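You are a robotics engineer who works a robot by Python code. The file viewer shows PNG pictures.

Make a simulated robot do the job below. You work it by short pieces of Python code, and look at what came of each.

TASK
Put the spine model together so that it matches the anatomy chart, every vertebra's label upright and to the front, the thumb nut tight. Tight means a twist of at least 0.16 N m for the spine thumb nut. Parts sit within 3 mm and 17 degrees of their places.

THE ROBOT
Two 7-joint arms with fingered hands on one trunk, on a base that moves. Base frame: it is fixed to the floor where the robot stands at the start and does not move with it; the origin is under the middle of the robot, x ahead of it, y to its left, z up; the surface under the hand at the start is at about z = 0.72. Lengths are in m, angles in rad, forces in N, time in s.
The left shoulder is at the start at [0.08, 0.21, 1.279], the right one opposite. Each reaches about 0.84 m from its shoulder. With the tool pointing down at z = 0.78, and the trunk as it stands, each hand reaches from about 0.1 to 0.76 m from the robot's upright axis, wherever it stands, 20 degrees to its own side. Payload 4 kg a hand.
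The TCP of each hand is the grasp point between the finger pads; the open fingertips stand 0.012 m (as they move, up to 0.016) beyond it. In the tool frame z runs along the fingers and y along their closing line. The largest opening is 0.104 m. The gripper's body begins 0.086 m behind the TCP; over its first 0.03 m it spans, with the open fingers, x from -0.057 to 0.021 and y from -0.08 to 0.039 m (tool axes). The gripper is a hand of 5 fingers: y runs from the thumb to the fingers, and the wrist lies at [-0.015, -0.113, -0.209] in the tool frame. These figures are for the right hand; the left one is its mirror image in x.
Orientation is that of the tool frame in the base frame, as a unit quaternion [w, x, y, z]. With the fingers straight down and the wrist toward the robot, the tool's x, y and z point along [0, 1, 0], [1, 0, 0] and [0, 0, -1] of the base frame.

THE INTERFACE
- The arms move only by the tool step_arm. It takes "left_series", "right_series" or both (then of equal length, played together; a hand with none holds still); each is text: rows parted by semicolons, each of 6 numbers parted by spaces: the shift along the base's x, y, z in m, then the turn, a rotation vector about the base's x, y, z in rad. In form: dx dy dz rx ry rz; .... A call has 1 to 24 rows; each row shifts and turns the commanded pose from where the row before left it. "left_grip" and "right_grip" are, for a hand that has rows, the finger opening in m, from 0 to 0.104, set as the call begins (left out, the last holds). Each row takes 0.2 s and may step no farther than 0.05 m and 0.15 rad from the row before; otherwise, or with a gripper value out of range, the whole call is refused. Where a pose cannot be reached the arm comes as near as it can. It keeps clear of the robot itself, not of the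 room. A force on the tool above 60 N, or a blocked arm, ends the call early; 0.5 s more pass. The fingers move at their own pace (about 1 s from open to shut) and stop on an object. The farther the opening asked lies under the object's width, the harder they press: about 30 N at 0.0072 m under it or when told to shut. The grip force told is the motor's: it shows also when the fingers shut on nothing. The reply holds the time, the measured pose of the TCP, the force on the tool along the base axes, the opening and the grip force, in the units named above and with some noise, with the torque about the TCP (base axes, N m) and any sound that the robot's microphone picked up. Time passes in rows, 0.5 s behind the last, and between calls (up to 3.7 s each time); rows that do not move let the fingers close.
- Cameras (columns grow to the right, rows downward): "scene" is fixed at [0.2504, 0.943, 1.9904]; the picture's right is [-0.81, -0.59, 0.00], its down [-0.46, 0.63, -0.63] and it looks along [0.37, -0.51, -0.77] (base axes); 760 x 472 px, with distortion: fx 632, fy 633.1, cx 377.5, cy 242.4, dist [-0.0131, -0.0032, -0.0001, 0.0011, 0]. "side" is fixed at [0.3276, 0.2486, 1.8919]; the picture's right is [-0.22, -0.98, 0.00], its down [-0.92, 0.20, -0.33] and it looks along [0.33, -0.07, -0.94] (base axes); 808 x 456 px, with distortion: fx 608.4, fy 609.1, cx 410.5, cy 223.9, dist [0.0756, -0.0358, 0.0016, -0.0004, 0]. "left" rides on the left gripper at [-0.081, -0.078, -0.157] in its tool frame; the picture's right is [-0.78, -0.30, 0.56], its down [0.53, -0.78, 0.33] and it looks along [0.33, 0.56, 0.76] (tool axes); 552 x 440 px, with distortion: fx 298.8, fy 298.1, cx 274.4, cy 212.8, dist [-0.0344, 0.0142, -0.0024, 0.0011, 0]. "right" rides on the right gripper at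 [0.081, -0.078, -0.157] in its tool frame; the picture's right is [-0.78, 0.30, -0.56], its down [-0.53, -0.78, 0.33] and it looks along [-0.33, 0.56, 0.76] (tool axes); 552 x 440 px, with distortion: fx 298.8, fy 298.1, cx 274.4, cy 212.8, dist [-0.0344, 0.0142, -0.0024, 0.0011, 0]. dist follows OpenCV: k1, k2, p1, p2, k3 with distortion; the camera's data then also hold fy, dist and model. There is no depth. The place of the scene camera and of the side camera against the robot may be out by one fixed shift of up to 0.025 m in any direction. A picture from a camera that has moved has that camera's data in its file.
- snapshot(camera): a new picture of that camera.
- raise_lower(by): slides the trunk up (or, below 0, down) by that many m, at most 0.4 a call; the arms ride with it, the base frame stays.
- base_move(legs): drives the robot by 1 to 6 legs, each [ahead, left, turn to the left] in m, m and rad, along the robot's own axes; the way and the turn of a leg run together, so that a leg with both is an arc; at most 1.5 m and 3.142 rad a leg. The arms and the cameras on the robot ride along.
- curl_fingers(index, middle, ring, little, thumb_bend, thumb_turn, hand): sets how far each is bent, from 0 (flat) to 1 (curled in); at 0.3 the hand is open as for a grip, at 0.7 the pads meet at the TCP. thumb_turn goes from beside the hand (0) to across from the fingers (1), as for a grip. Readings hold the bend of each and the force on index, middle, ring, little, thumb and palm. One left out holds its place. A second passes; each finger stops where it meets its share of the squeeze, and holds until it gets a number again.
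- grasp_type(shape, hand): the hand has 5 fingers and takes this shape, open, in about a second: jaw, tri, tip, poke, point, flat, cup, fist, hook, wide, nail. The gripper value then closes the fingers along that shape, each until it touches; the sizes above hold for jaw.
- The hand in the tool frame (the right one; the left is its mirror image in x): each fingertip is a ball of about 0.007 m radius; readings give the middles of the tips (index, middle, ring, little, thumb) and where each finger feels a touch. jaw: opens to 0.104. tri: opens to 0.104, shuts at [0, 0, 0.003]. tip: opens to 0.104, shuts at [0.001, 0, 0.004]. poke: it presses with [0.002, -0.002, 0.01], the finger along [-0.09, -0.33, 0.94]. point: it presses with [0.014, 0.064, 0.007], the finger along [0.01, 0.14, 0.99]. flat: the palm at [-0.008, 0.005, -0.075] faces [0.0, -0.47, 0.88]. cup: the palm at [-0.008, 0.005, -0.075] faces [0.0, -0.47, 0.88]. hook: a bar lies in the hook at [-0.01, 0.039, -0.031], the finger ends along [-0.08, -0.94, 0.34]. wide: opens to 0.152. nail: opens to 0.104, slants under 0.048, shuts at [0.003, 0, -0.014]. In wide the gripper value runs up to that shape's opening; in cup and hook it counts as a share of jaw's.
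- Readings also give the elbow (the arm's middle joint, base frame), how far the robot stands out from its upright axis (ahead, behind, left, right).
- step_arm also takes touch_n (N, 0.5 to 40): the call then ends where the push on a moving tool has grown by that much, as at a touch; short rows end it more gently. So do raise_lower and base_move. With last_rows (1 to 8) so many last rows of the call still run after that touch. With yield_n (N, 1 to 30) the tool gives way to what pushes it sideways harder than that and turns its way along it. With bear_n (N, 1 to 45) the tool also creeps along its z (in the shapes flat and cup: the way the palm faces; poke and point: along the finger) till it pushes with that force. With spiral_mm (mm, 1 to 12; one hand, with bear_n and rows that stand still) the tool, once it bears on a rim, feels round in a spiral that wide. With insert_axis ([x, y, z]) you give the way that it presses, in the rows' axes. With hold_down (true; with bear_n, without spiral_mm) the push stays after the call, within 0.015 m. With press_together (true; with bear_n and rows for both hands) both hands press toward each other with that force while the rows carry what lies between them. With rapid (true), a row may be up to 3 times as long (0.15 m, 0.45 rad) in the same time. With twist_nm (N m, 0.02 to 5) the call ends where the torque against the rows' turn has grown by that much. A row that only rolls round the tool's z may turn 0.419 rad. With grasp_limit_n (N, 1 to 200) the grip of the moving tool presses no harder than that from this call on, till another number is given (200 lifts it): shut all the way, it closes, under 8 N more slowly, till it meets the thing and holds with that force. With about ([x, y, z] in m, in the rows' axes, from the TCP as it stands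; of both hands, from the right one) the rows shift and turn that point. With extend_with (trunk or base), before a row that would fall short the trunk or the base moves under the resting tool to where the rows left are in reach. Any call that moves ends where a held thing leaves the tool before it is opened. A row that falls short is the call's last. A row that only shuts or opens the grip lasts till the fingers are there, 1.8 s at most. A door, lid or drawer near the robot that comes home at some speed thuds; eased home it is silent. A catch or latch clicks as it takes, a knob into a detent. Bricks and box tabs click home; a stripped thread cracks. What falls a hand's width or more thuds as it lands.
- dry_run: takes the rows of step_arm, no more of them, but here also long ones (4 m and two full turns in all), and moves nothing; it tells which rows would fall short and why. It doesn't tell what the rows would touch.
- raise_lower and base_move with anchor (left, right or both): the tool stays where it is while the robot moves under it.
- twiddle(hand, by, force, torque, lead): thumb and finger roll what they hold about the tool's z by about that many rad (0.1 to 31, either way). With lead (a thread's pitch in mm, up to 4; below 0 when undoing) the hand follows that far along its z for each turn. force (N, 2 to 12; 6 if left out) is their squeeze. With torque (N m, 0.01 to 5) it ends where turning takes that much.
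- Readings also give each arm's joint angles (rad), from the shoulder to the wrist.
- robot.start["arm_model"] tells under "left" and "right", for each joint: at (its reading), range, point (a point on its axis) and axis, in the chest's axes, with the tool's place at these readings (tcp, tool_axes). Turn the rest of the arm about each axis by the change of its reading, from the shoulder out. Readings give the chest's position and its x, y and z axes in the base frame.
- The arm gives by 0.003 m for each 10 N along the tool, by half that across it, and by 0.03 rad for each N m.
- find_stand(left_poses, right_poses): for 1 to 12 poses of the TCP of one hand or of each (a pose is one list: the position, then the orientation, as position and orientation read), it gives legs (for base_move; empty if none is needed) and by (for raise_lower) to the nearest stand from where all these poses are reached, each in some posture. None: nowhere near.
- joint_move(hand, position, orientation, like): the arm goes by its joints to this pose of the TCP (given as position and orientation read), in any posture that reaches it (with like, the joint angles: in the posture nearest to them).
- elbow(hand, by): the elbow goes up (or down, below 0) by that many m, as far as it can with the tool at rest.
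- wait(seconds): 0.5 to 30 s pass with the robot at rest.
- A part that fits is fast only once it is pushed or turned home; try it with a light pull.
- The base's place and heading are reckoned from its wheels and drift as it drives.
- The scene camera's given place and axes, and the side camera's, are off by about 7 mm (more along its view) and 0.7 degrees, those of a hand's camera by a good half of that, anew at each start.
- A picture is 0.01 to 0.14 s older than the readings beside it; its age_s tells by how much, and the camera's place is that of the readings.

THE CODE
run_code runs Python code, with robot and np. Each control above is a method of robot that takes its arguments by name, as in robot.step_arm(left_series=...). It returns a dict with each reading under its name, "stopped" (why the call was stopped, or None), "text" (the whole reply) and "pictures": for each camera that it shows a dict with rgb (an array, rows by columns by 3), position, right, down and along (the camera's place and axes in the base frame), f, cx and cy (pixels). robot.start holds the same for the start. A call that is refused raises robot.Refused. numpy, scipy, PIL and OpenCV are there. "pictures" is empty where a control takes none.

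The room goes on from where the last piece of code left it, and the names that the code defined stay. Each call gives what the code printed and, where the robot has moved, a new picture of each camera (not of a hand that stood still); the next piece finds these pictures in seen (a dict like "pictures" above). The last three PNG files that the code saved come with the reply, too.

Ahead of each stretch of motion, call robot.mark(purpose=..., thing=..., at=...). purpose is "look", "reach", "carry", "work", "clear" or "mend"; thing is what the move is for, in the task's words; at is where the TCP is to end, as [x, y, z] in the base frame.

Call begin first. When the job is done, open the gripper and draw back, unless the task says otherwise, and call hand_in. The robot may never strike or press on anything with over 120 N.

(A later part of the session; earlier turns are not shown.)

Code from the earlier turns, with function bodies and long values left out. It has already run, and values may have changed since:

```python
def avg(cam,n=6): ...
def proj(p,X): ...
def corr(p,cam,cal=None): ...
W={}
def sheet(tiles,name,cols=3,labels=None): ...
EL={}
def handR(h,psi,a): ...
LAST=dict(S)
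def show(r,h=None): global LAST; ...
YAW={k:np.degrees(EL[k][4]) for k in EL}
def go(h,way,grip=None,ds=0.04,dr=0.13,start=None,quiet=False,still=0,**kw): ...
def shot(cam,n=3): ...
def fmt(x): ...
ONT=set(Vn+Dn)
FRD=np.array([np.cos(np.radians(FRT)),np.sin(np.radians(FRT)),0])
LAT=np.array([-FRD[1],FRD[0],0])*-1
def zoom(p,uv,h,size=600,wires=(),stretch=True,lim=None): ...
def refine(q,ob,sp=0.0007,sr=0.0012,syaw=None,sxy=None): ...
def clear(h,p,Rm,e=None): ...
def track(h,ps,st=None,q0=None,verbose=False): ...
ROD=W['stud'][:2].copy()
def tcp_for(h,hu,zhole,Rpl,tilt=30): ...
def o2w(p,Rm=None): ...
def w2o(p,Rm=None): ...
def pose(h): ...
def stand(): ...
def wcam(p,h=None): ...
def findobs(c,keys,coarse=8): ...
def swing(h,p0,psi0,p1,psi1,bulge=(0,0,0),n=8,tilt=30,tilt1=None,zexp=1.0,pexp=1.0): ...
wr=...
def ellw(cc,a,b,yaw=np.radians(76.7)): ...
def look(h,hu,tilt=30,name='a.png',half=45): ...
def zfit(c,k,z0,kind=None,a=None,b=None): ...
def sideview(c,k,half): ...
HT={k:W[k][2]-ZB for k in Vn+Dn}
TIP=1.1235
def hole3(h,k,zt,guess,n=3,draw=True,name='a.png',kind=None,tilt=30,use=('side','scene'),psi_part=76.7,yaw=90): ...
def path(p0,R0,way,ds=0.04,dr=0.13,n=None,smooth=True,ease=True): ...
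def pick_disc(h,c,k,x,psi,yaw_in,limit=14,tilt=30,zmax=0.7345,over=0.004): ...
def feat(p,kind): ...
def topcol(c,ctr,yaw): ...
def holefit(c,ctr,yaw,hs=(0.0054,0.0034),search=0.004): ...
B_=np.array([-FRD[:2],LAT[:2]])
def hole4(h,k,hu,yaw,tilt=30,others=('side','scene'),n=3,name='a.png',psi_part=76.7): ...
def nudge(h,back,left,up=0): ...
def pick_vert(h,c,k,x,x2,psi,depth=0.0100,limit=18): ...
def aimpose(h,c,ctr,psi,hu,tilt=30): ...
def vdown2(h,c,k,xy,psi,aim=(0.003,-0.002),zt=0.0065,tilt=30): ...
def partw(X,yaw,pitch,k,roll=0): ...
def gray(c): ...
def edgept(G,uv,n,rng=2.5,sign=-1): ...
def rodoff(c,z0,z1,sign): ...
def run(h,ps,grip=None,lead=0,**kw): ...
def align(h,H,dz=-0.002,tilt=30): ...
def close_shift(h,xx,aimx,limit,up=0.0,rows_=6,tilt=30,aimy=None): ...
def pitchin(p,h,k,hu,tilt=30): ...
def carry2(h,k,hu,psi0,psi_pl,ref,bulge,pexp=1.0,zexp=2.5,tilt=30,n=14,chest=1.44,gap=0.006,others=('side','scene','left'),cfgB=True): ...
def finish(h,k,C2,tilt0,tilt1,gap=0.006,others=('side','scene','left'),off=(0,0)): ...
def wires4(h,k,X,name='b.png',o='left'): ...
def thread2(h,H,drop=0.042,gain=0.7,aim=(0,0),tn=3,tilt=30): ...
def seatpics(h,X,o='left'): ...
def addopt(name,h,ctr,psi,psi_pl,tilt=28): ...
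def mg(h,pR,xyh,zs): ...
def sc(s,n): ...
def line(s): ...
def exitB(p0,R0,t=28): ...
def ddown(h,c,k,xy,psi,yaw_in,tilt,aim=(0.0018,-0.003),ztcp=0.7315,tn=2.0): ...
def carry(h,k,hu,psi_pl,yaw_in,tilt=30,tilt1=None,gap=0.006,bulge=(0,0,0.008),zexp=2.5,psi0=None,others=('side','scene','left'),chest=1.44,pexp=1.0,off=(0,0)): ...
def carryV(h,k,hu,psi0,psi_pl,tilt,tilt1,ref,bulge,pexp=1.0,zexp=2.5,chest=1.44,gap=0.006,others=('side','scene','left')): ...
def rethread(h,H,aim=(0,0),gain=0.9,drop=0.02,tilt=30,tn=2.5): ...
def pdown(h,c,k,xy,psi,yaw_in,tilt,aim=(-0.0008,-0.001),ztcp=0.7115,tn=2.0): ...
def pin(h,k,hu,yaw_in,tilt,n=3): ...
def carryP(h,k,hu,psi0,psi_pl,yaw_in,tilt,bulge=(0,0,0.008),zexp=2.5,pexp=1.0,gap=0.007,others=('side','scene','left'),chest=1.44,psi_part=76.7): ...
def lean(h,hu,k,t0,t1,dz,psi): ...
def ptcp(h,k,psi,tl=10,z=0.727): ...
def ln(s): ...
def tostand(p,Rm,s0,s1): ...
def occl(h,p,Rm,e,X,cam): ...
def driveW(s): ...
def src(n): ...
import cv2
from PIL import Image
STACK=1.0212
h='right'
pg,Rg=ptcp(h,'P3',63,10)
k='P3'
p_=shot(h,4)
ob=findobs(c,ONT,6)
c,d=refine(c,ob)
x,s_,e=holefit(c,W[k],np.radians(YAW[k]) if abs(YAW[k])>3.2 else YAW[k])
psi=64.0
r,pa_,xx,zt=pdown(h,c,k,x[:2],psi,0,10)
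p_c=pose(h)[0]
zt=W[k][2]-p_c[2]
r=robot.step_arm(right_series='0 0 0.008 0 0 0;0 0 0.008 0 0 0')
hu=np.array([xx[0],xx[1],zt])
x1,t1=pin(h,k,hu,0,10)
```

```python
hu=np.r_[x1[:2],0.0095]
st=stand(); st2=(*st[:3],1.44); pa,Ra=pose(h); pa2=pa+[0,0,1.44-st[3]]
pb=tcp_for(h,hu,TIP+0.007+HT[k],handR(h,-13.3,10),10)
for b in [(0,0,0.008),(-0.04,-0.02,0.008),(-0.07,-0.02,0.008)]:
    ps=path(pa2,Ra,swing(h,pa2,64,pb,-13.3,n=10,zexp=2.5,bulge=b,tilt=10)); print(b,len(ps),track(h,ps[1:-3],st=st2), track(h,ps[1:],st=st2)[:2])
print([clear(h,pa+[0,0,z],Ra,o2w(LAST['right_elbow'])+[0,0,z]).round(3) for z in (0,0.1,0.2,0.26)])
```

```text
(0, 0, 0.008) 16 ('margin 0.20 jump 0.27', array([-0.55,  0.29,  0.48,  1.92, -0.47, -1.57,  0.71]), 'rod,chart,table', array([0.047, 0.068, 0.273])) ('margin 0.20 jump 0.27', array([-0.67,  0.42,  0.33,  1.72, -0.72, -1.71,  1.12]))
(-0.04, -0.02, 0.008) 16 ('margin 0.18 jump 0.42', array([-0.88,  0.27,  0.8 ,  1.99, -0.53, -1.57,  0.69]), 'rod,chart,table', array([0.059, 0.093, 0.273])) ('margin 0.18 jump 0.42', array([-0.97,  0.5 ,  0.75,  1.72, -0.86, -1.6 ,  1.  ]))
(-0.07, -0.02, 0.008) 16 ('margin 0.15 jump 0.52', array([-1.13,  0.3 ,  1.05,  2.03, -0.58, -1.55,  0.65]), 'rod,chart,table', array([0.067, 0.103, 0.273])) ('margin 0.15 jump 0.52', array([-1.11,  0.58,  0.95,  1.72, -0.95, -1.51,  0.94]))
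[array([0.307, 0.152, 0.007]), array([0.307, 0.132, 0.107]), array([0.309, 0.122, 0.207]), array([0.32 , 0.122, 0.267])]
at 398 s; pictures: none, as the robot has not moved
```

```python
H=carryP(h,k,hu,64,-13.3,0,10,bulge=(-0.01,-0.005,0.008))
print(H)
```

```text
t 401.8 stopped: None | base [0.2148, 0.1824, 0.756] chest z 1.441
  right [0.8493, -0.011, 0.9856] [-0.086, 0.217, 0.972, 0.021] F [0.1, 0.1, 0.0] T [-0.01, 0.01, -0.03] w 0.0207 g 5.5 ff [5.7, 0.0, 0.0, 0.0, 5.6, 0.1] q [0.958, 0.803, 0.747, 0.728, 0.075, -1.716, -1.761]
   right_touch [[0.0016, 0.0123, -0.0123], None, None, None, [0.0007, -0.0138, -0.0107]]
in hand (0.0029 0.0002) 10.8 x 7.2 yaw 1.6 score 61
t 405.6 stopped: None | base [0.2148, 0.1824, 0.756] chest z 1.4404
  right [0.6722, 0.4251, 1.1284] [-0.054, 0.784, 0.614, 0.069] F [0.5, -0.2, -1.0] T [0.01, -0.01, -0.03] w 0.021 g 5.2 ff [5.4, 0.0, 0.0, 0.0, 5.0, 0.0] q [-0.915, 0.464, 0.651, 1.737, -0.833, -1.639, 1.051]
   right_touch [[0.0004, 0.0114, -0.0108], None, None, None, [0.0017, -0.0146, -0.0109]]
in hand (0.0027 -0.0011) 11.3 x 7.6 yaw 1.6 e0.07 | by hand cam: back,left [-4.1  0.1] z 1.1375 yaw off 0.3 ['P1', 'V3', 'P2']
    side [-7.7  2.3] score 9 e9.00
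    scene [-4.6  0.9] score 43 e0.08
ALL back,left [-4.1  0.3] z 1.1371
{'X': array([0.6729, 0.4183, 1.1371]), 'off': array([-4.0879,  0.2565]), 'hu': array([ 0.0027, -0.0011,  0.0095]), 'yaw': np.float64(0.30754004926160405), 'hand': array([0.6729, 0.4181, 1.1375]), 'yaw_in': np.float64(1.6381824367204754)}
at 406 s; pictures: scene, right, left, side, a.png
```

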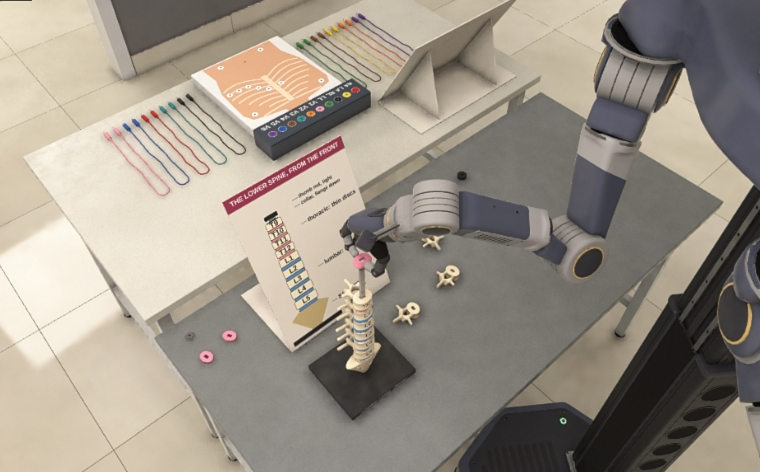

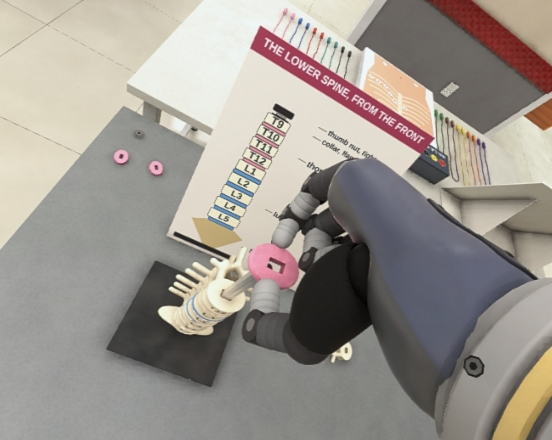

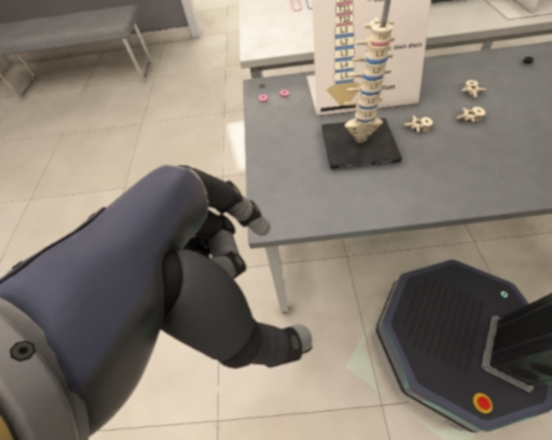

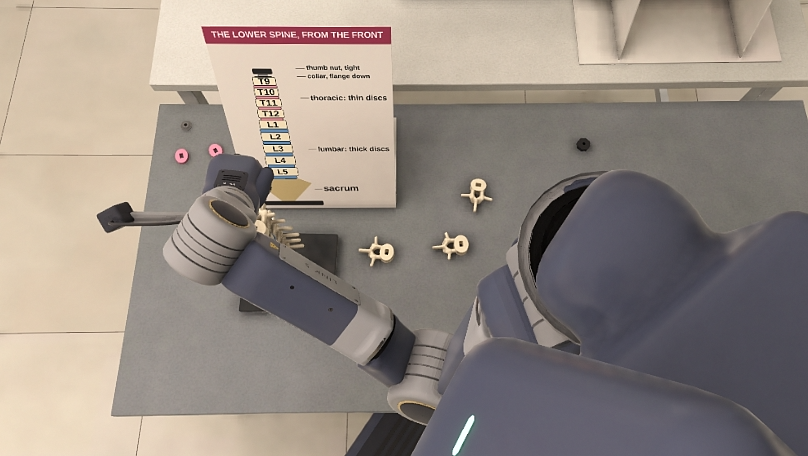

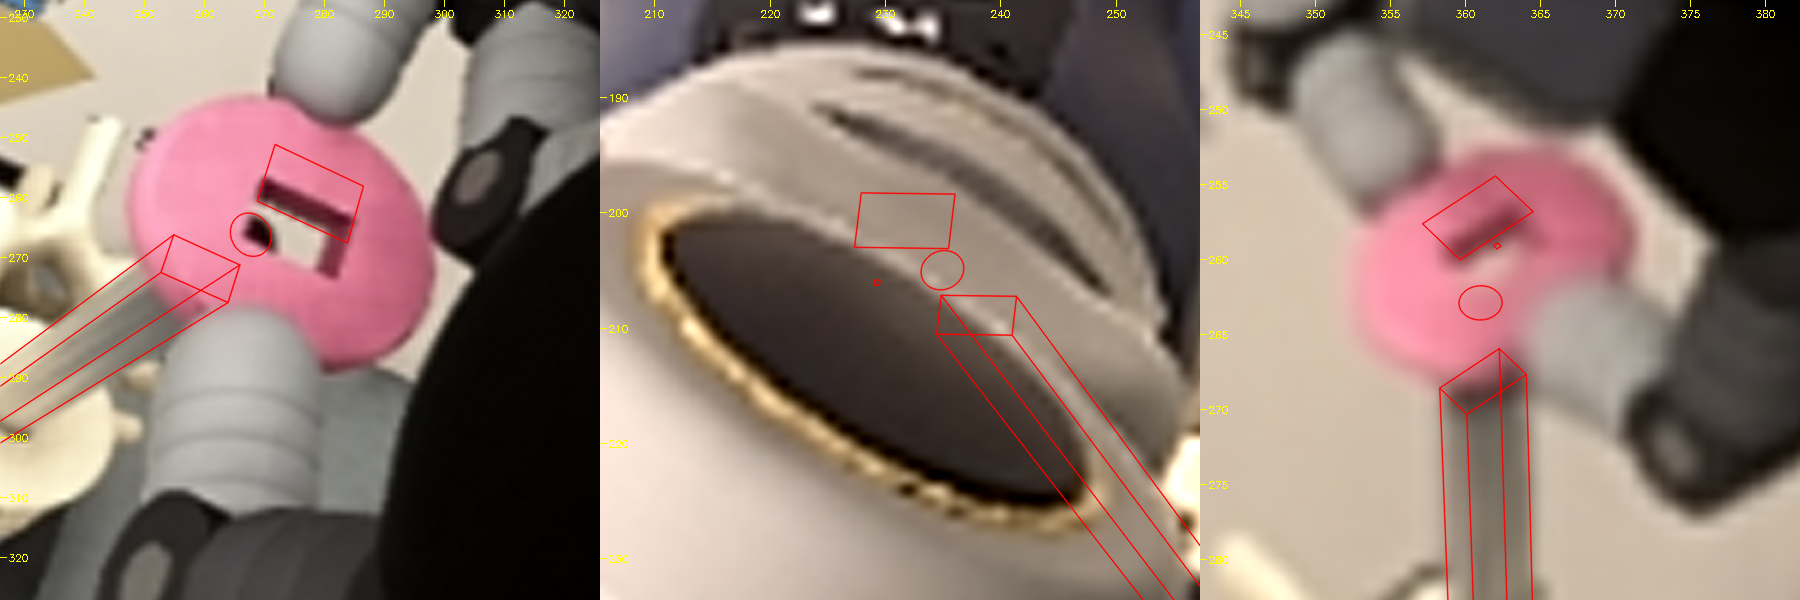

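```python
r=align(h,H,dz=-0.003,tilt=10)
H=hole4(h,k,H['hu'],H['yaw_in'],tilt=10,others=('scene',))
```

```text
t 406.1 stopped: None | base [0.2148, 0.1824, 0.756] chest z 1.4404
  right [0.6774, 0.4224, 1.1248] [-0.054, 0.784, 0.614, 0.069] F [0.8, 0.3, -0.2] T [0.02, 0.0, 0.0] w 0.021 g 4.9 ff [5.4, 0.0, 0.1, 0.0, 5.0, 0.0] q [-0.906, 0.459, 0.656, 1.733, -0.826, -1.627, 1.047]
   right_touch [[0.0011, 0.0111, -0.0107], None, None, None, [0.0011, -0.0144, -0.0115]]
in hand (0.0027 -0.0012) 11.2 x 7.6 yaw 1.7 e0.08 | by hand cam: back,left [ 1.3 -1.2] z 1.1343 yaw off 0.3 ['P1', 'V3', 'P2']
    scene [ 0.8 -0.4] score 44 e0.10
ALL back,left [ 1.3 -1.1] z 1.1339
at 406 s; pictures: scene, right, side, a.png
```

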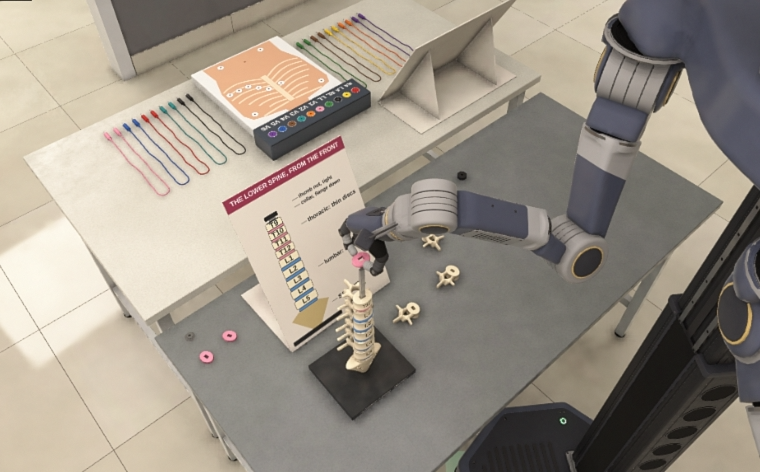

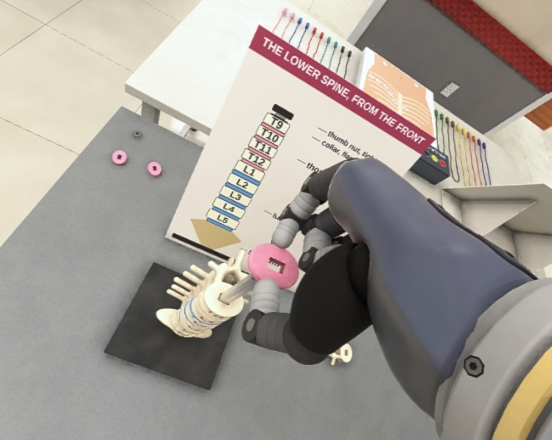

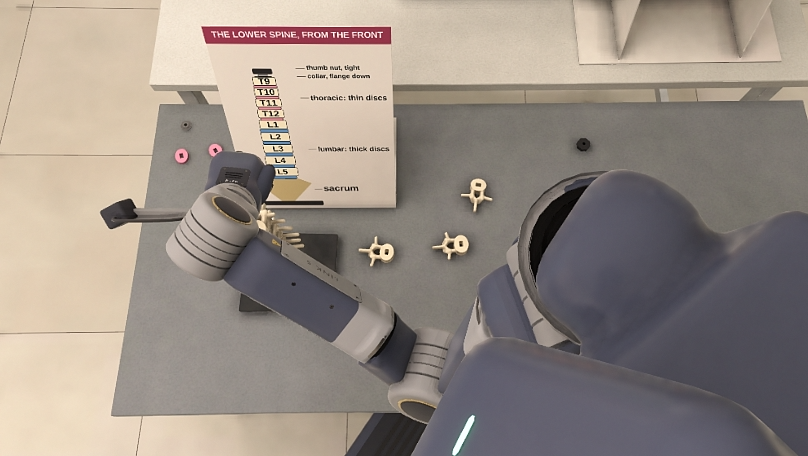

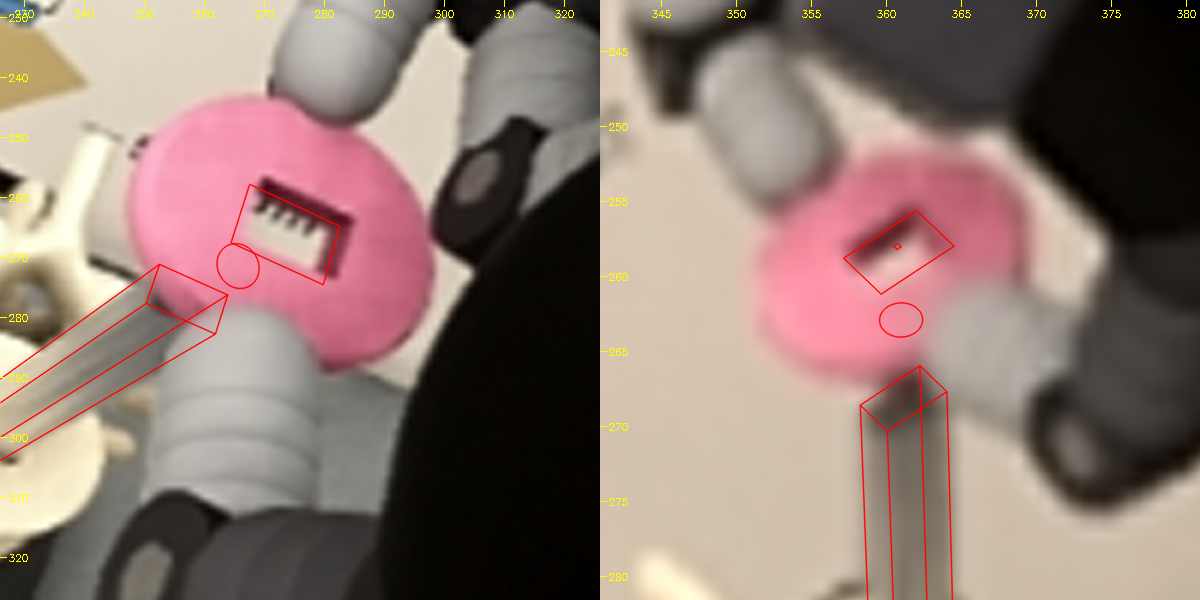

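```python
r,hw=thread2(h,H,drop=0.033,tn=2,tilt=10,gain=0.75)
```

```text
t 408.1 stopped: stopped in row 7 (right hand): the force on the tool changed by as much as was asked; the commanded pose now lies on the row's line, as far along as the tool got | base [0.2148, 0.1823, 0.756] chest z 1.4404
  right [0.678, 0.4218, 1.1019] [-0.054, 0.784, 0.614, 0.069] F [0.5, -0.8, -0.4] T [-0.04, 0.02, -0.02] w 0.0212 g 4.8 ff [5.7, 0.1, 0.1, 0.0, 5.6, 0.1] q [-0.916, 0.408, 0.661, 1.698, -0.796, -1.578, 1.11]
   right_touch [[0.0007, 0.0121, -0.0113], None, None, None, [0.001, -0.0136, -0.0091]]
down 0.02289999999999992
hole top [0.6776 0.4156 1.1108] back,left mm [ 1.  -1.3]
at 408 s; pictures: scene, right, side, a.png
```

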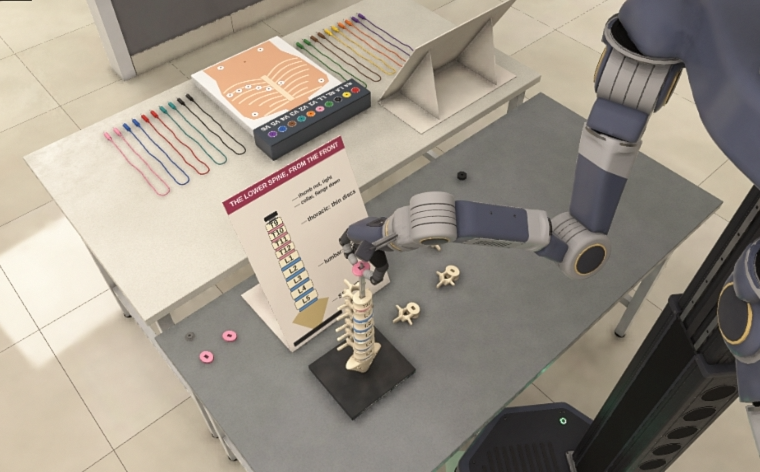

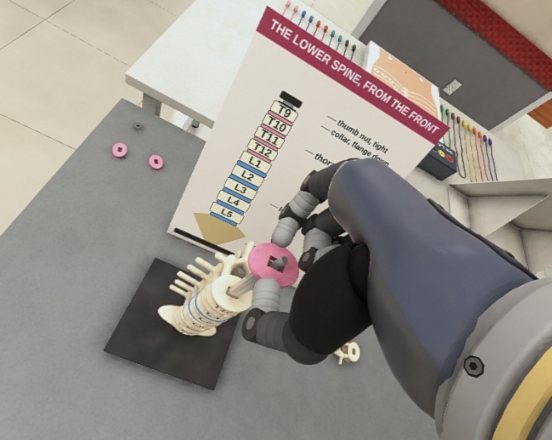

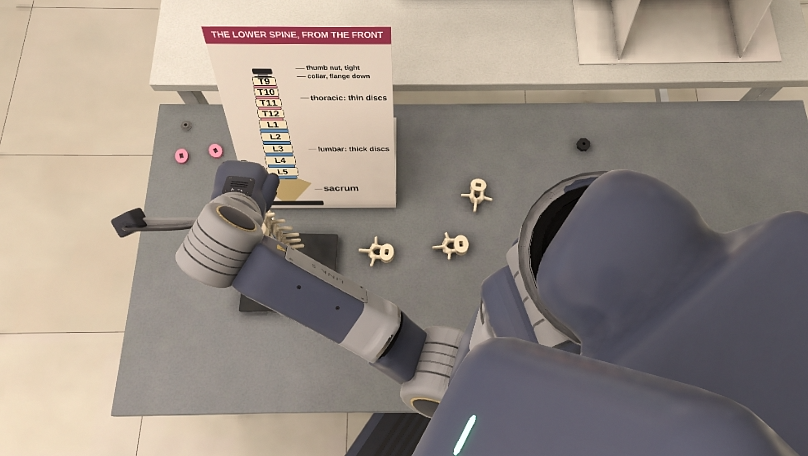

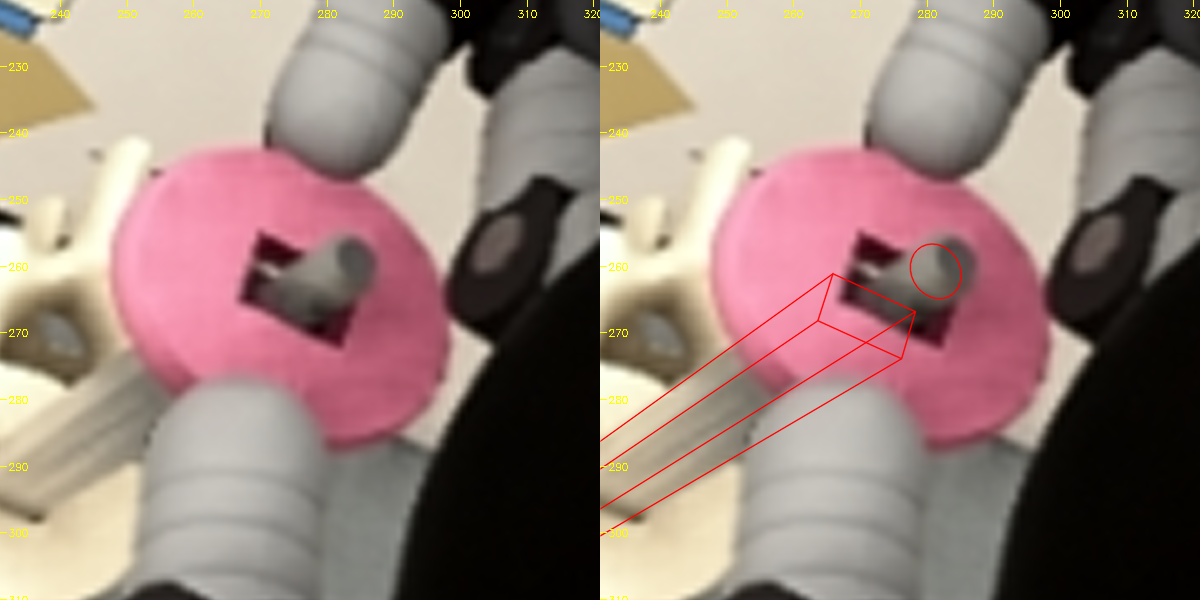

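```python
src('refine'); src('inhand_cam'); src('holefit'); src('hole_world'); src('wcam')
pr=shot(h,10); c=wcam(pr); ob=findobs(c,ONT,3); print(ob); c2,d=refine(c,ob); print(d)
print('tip unrefined',proj(c,[*ROD,TIP]),'refined',proj(c2,[*ROD,TIP]))
im=pr['rgb']
sub=im[240:290,245:300]; Image.fromarray(cv2.resize(np.clip((sub/255.)**0.7*280,0,255).astype(np.uint8),None,fx=18,fy=18,interpolation=cv2.INTER_CUBIC)).save('b.png')
pc_=corr(avg('scene',8),'scene'); X=np.r_[ROD,1.11]
sheet([zoom(pc_,proj(pc_,X)[0],18),zoom(pc_,proj(pc_,X)[0],18,wires=wr),zoom(c,proj(c,X)[0],60,wires=wr)],'a.png',3)
```

```text
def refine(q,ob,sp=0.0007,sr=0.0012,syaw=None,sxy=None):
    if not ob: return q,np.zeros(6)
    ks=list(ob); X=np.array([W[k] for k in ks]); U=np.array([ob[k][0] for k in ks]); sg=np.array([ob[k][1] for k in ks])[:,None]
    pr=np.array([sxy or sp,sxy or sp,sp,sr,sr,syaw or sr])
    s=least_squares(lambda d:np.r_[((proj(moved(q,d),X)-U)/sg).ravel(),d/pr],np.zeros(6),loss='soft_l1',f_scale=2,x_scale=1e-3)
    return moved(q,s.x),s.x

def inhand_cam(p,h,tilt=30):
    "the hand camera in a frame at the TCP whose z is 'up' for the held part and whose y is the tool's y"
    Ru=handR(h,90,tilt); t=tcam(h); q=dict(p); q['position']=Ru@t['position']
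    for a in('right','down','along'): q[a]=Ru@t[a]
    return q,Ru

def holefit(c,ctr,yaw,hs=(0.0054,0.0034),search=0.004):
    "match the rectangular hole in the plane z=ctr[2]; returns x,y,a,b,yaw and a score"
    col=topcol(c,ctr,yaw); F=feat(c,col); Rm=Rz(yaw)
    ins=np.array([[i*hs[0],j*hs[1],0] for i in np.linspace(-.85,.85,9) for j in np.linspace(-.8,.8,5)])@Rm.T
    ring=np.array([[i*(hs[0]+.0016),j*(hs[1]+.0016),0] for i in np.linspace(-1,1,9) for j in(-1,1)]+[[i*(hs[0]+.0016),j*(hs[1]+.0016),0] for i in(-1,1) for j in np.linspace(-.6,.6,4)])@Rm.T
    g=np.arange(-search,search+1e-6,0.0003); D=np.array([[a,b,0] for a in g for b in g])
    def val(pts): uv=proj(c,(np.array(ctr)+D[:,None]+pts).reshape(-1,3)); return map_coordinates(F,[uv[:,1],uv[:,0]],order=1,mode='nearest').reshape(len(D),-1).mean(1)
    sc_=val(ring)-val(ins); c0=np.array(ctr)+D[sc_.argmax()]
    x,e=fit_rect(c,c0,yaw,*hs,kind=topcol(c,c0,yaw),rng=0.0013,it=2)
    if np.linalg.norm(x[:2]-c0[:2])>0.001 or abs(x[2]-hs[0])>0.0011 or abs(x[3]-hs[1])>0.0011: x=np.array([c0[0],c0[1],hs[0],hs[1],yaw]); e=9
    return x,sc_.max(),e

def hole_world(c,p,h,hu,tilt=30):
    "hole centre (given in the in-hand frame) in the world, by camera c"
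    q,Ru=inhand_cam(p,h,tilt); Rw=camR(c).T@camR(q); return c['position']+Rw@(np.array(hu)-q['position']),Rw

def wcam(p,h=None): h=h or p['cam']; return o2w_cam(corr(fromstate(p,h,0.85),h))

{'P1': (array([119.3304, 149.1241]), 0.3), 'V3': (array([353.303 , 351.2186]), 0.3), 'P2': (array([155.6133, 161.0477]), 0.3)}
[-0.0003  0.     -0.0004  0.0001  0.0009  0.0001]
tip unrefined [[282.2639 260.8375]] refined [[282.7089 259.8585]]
at 408 s; pictures: b.png, a.png
```

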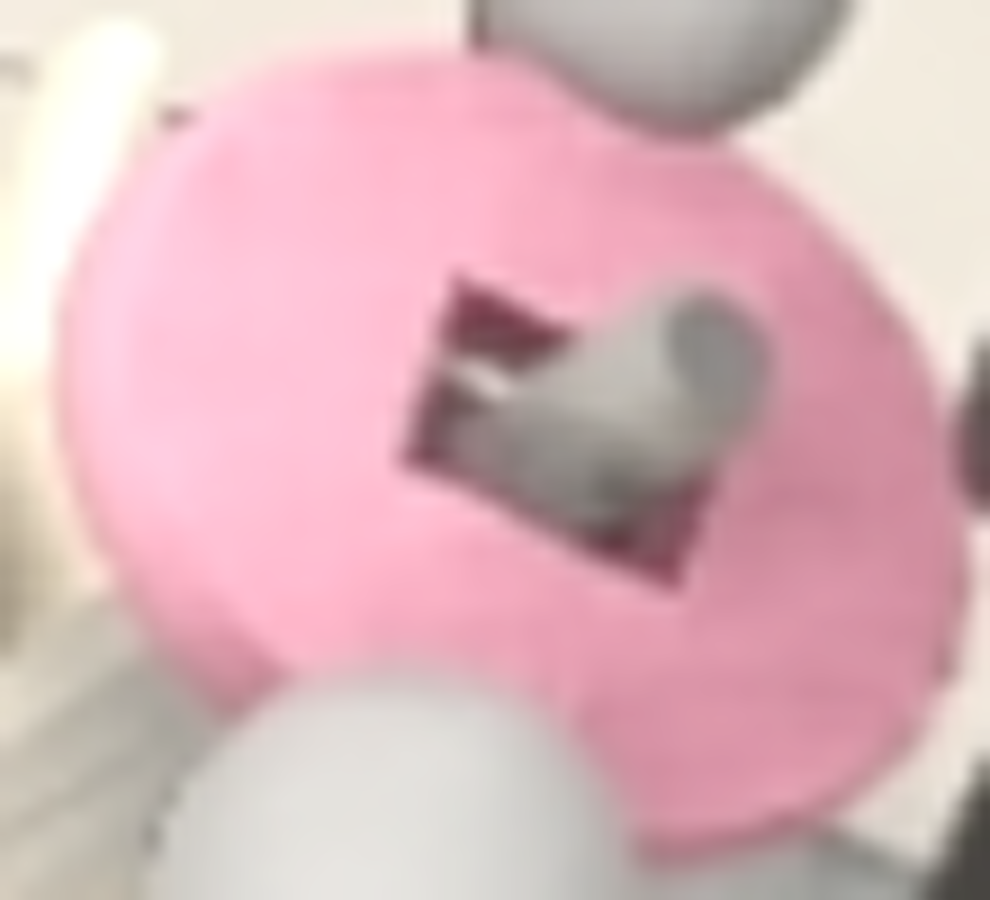

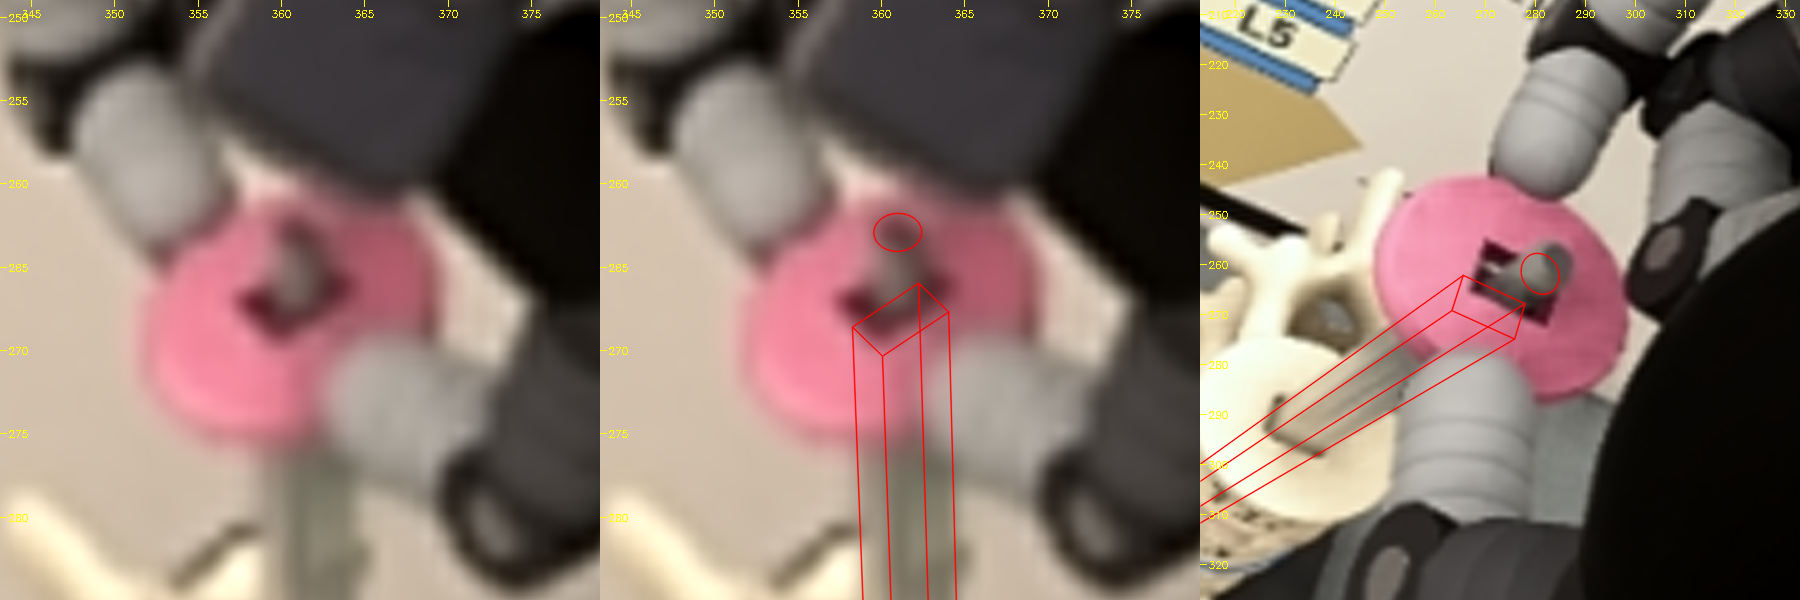

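```python
r=nudge(h,-1.1,0.5,2.0)
H=hole4(h,k,np.r_[H['hu'][:2],0.0105],H['yaw_in'],tilt=10,others=('scene',),n=5)
```

```text
t 408.7 stopped: None | base [0.2148, 0.1824, 0.756] chest z 1.4404
  right [0.6779, 0.424, 1.1017] [-0.054, 0.784, 0.614, 0.069] F [0.9, 0.0, -0.5] T [0.0, -0.01, 0.0] w 0.0212 g 4.2 ff [4.2, 0.0, 0.0, 0.0, 4.2, 0.1] q [-0.916, 0.412, 0.66, 1.698, -0.798, -1.58, 1.107]
   right_touch [[0.0013, 0.0134, -0.0107], None, None, None, [-0.0002, -0.0137, -0.0092]]
in hand (0.0025 -0.0010) 11.3 x 7.2 yaw -2.0 e0.08 | by hand cam: back,left [1.  0.5] z 1.1128 yaw off -3.3 ['P1', 'V3', 'P2']
    scene [-0.3  0.3] score 38 e0.11
ALL back,left [0.7 0.3] z 1.1125
at 409 s; pictures: scene, side, a.png
```

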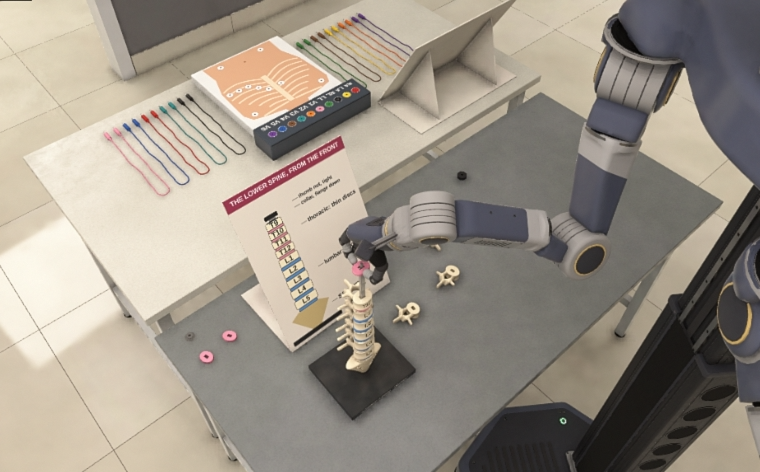

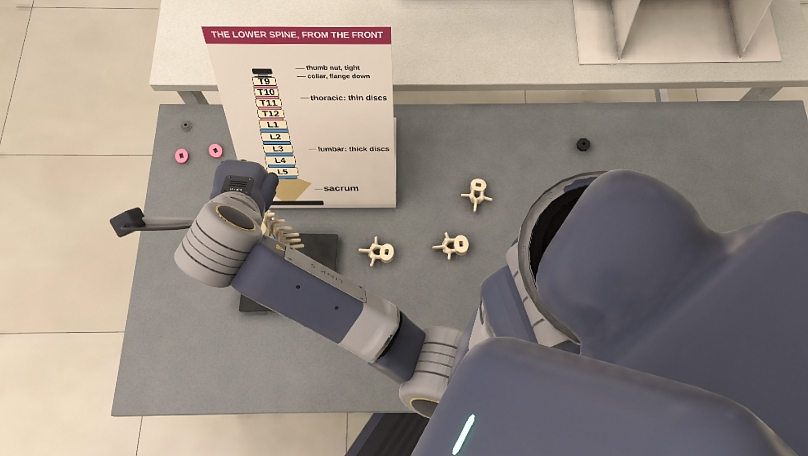

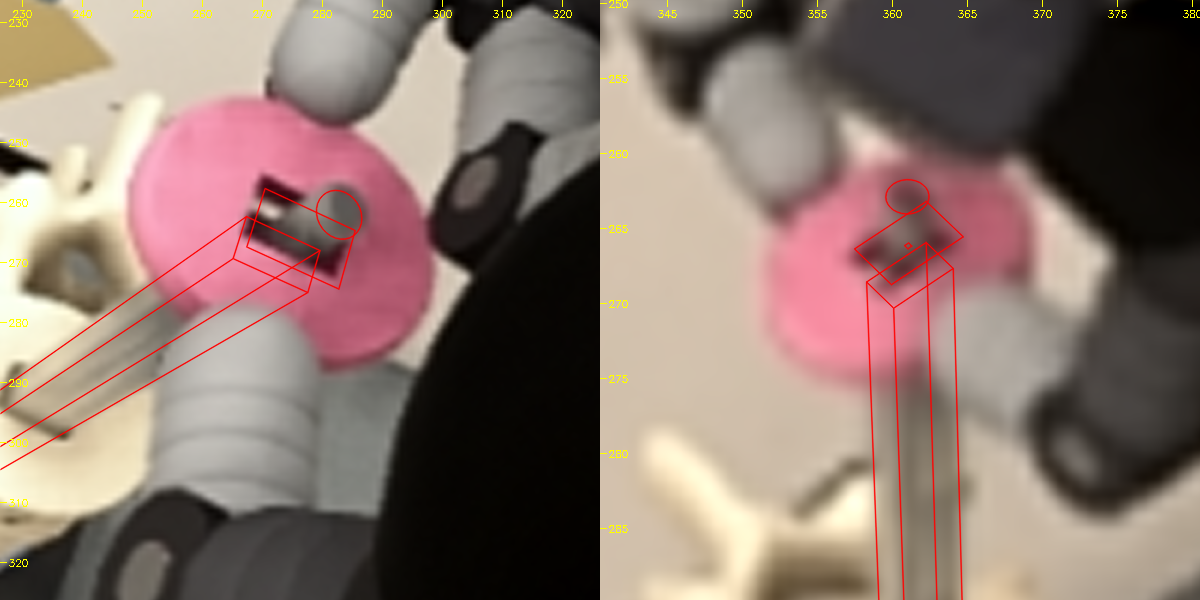

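```python
p,Rm=pose(h); d=FRD*0.0009-LAT*0.0002
r=go(h,[(p+d+[0,0,-0.001],Rm),(p+d+[0,0,-0.012],Rm)],ds=0.003,touch_n=2.5); print('down',p[2]-pose(h)[0][2],(B_@(pose(h)[0]-p)[:2]*1000).round(1))
hw=look(h,H['hu'],tilt=10)
```

```text
t 410.0 stopped: None | base [0.2148, 0.1823, 0.756] chest z 1.4405
  right [0.6767, 0.4236, 1.0908] [-0.054, 0.784, 0.614, 0.069] F [0.1, -0.9, 0.4] T [-0.04, -0.02, 0.01] w 0.0219 g 3.2 ff [3.7, 0.0, 0.0, 0.0, 3.1, 0.1] q [-0.92, 0.389, 0.663, 1.677, -0.785, -1.555, 1.136]
   right_touch [[0.0012, 0.0121, -0.011], None, None, None, [-0.0022, -0.0144, -0.0092]]
down 0.01089999999999991 [-1.1 -0.7]
hole top [0.6774 0.4171 1.101 ] back,left mm [0.6 0.1]
at 410 s; pictures: scene, right, side, a.png
```

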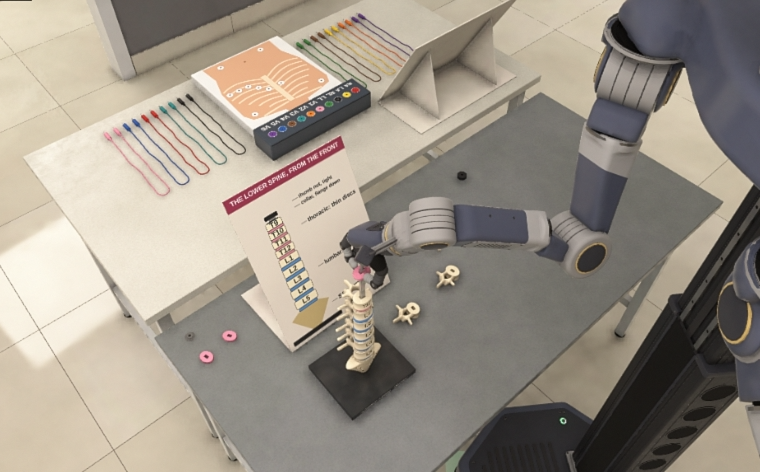

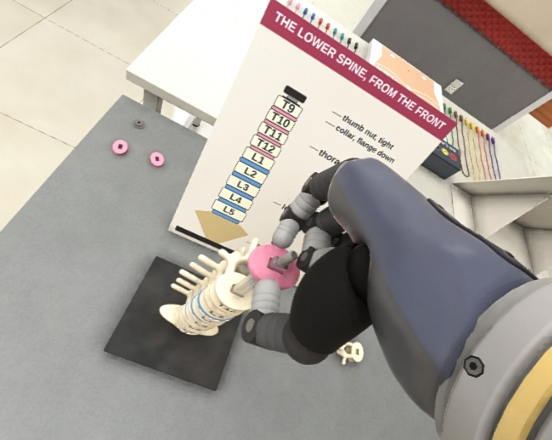

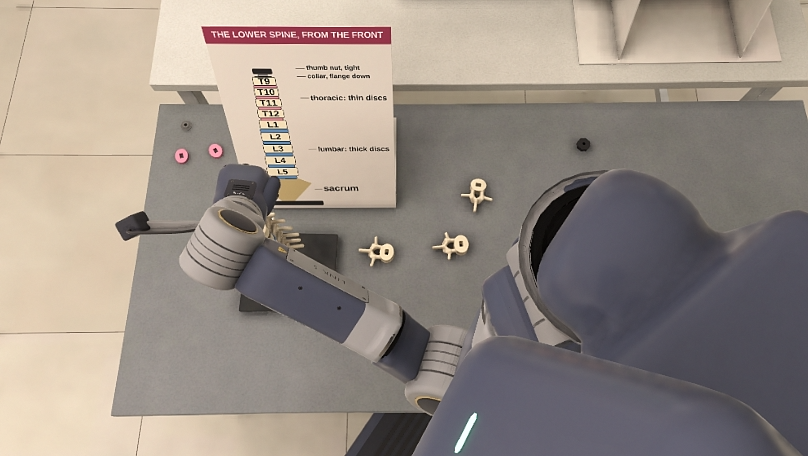

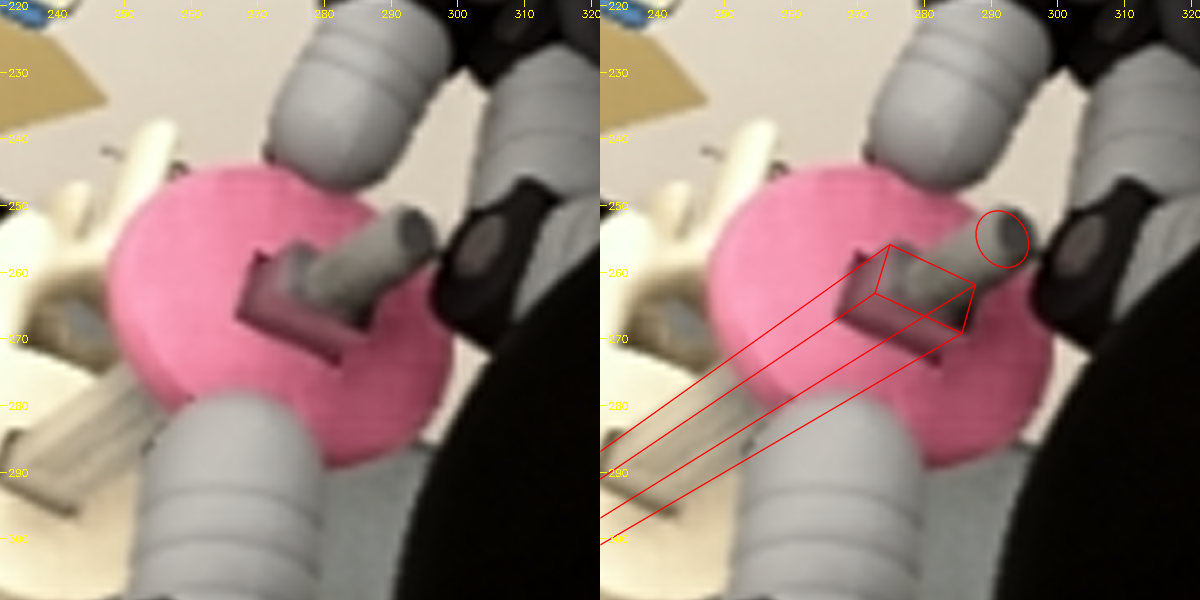

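```python
hu=np.r_[H['hu'][:2],0.0095]; ztop0=pose(h)[0][2]+0.0095
r,hu2=lean(h,hu,k,10,19,-0.012,-13.3)
if not r['stopped']:
    ztop=pose(h)[0][2]+hu2[2]; print(ztop0,ztop,hu2)
    hw=look(h,hu2,tilt=19)
```

```text
t 411.3 stopped: None | base [0.2148, 0.1824, 0.756] chest z 1.4405
  right [0.6781, 0.4241, 1.0788] [-0.103, 0.777, 0.607, 0.129] F [0.7, -1.5, 0.0] T [0.0, -0.01, 0.01] w 0.0219 g 3.1 ff [3.3, 0.0, 0.0, 0.1, 2.8, 0.0] q [-0.967, 0.25, 0.686, 1.747, -0.674, -1.424, 1.288]
   right_touch [[0.0016, 0.0116, -0.0108], None, None, None, [-0.0007, -0.0138, -0.0078]]
1.1003 1.0878387660996216 [ 0.0034 -0.001   0.009 ]
hole top [0.6782 0.417  1.0875] back,left mm [1.3 0.2]
at 411 s; pictures: scene, right, side, a.png
```

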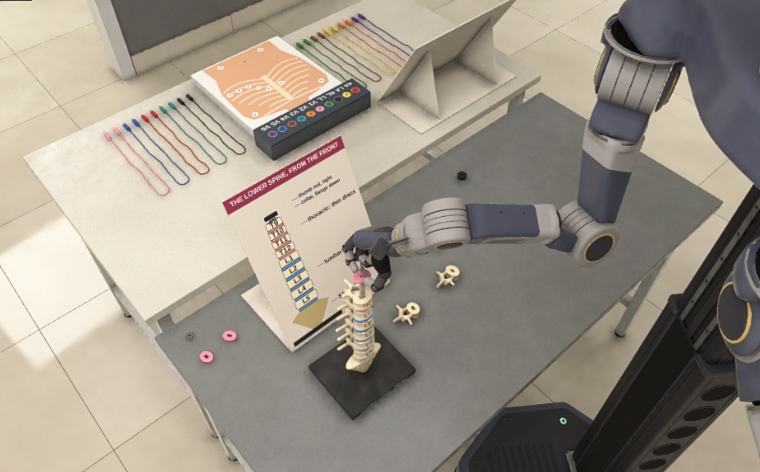

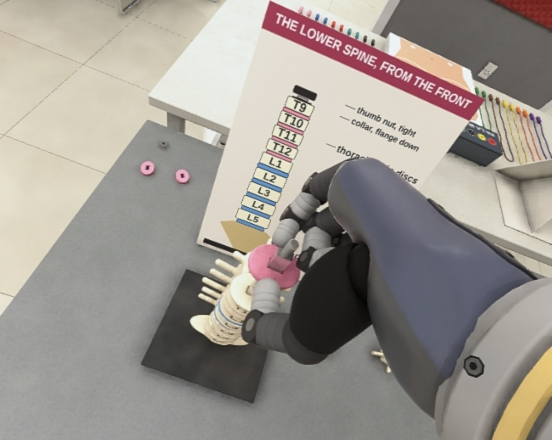

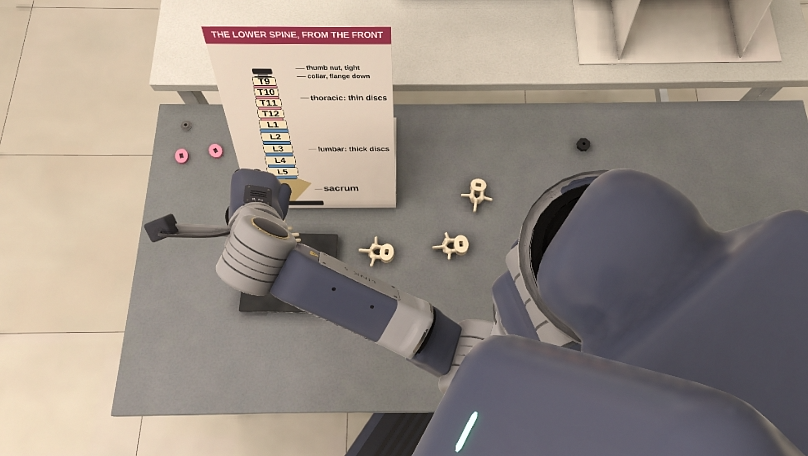

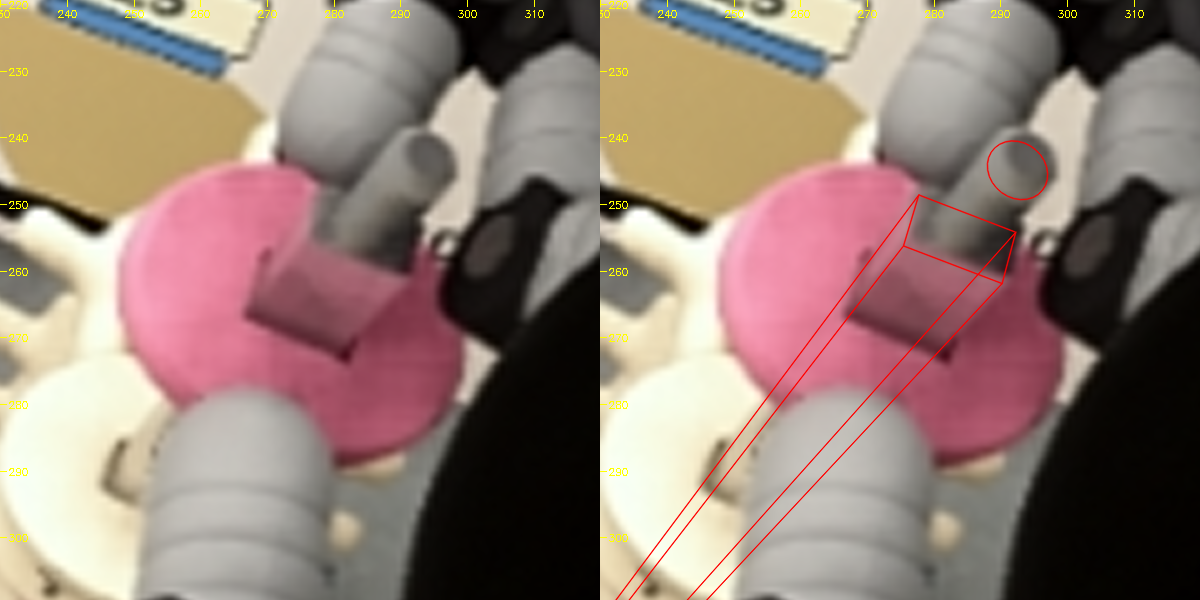

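```python
p,Rm=pose(h)
r=robot.raise_lower(by=float(STACK+HT[k]-ztop-0.004),touch_n=3); show(r,h)
print('top',ztop+pose(h)[0][2]-p[2],'expected',STACK+HT[k])
hw=look(h,hu2,tilt=19,half=70)
```

```text
t 415.8 stopped: the force on the tool changed by as much as was asked; the commanded pose is now the measured one | base [0.2148, 0.1824, 0.756] chest z 1.3813
  right [0.6787, 0.4248, 1.0193] [-0.101, 0.778, 0.607, 0.128] F [1.7, -0.1, 0.9] T [-0.02, 0.02, -0.01] w 0.0211 g 3.7 ff [4.4, 0.0, 0.1, 0.1, 2.8, 0.0] q [-0.969, 0.251, 0.689, 1.747, -0.675, -1.426, 1.286]
   right_touch [[-0.0009, 0.0117, -0.008], None, None, None, [-0.0015, -0.0151, -0.0083]]
top 1.028338766099622 expected 1.0278215523835845
hole top [0.6778 0.4175 1.0275] back,left mm [0.8 0.6]
at 416 s; pictures: scene, right, left, side, a.png
```

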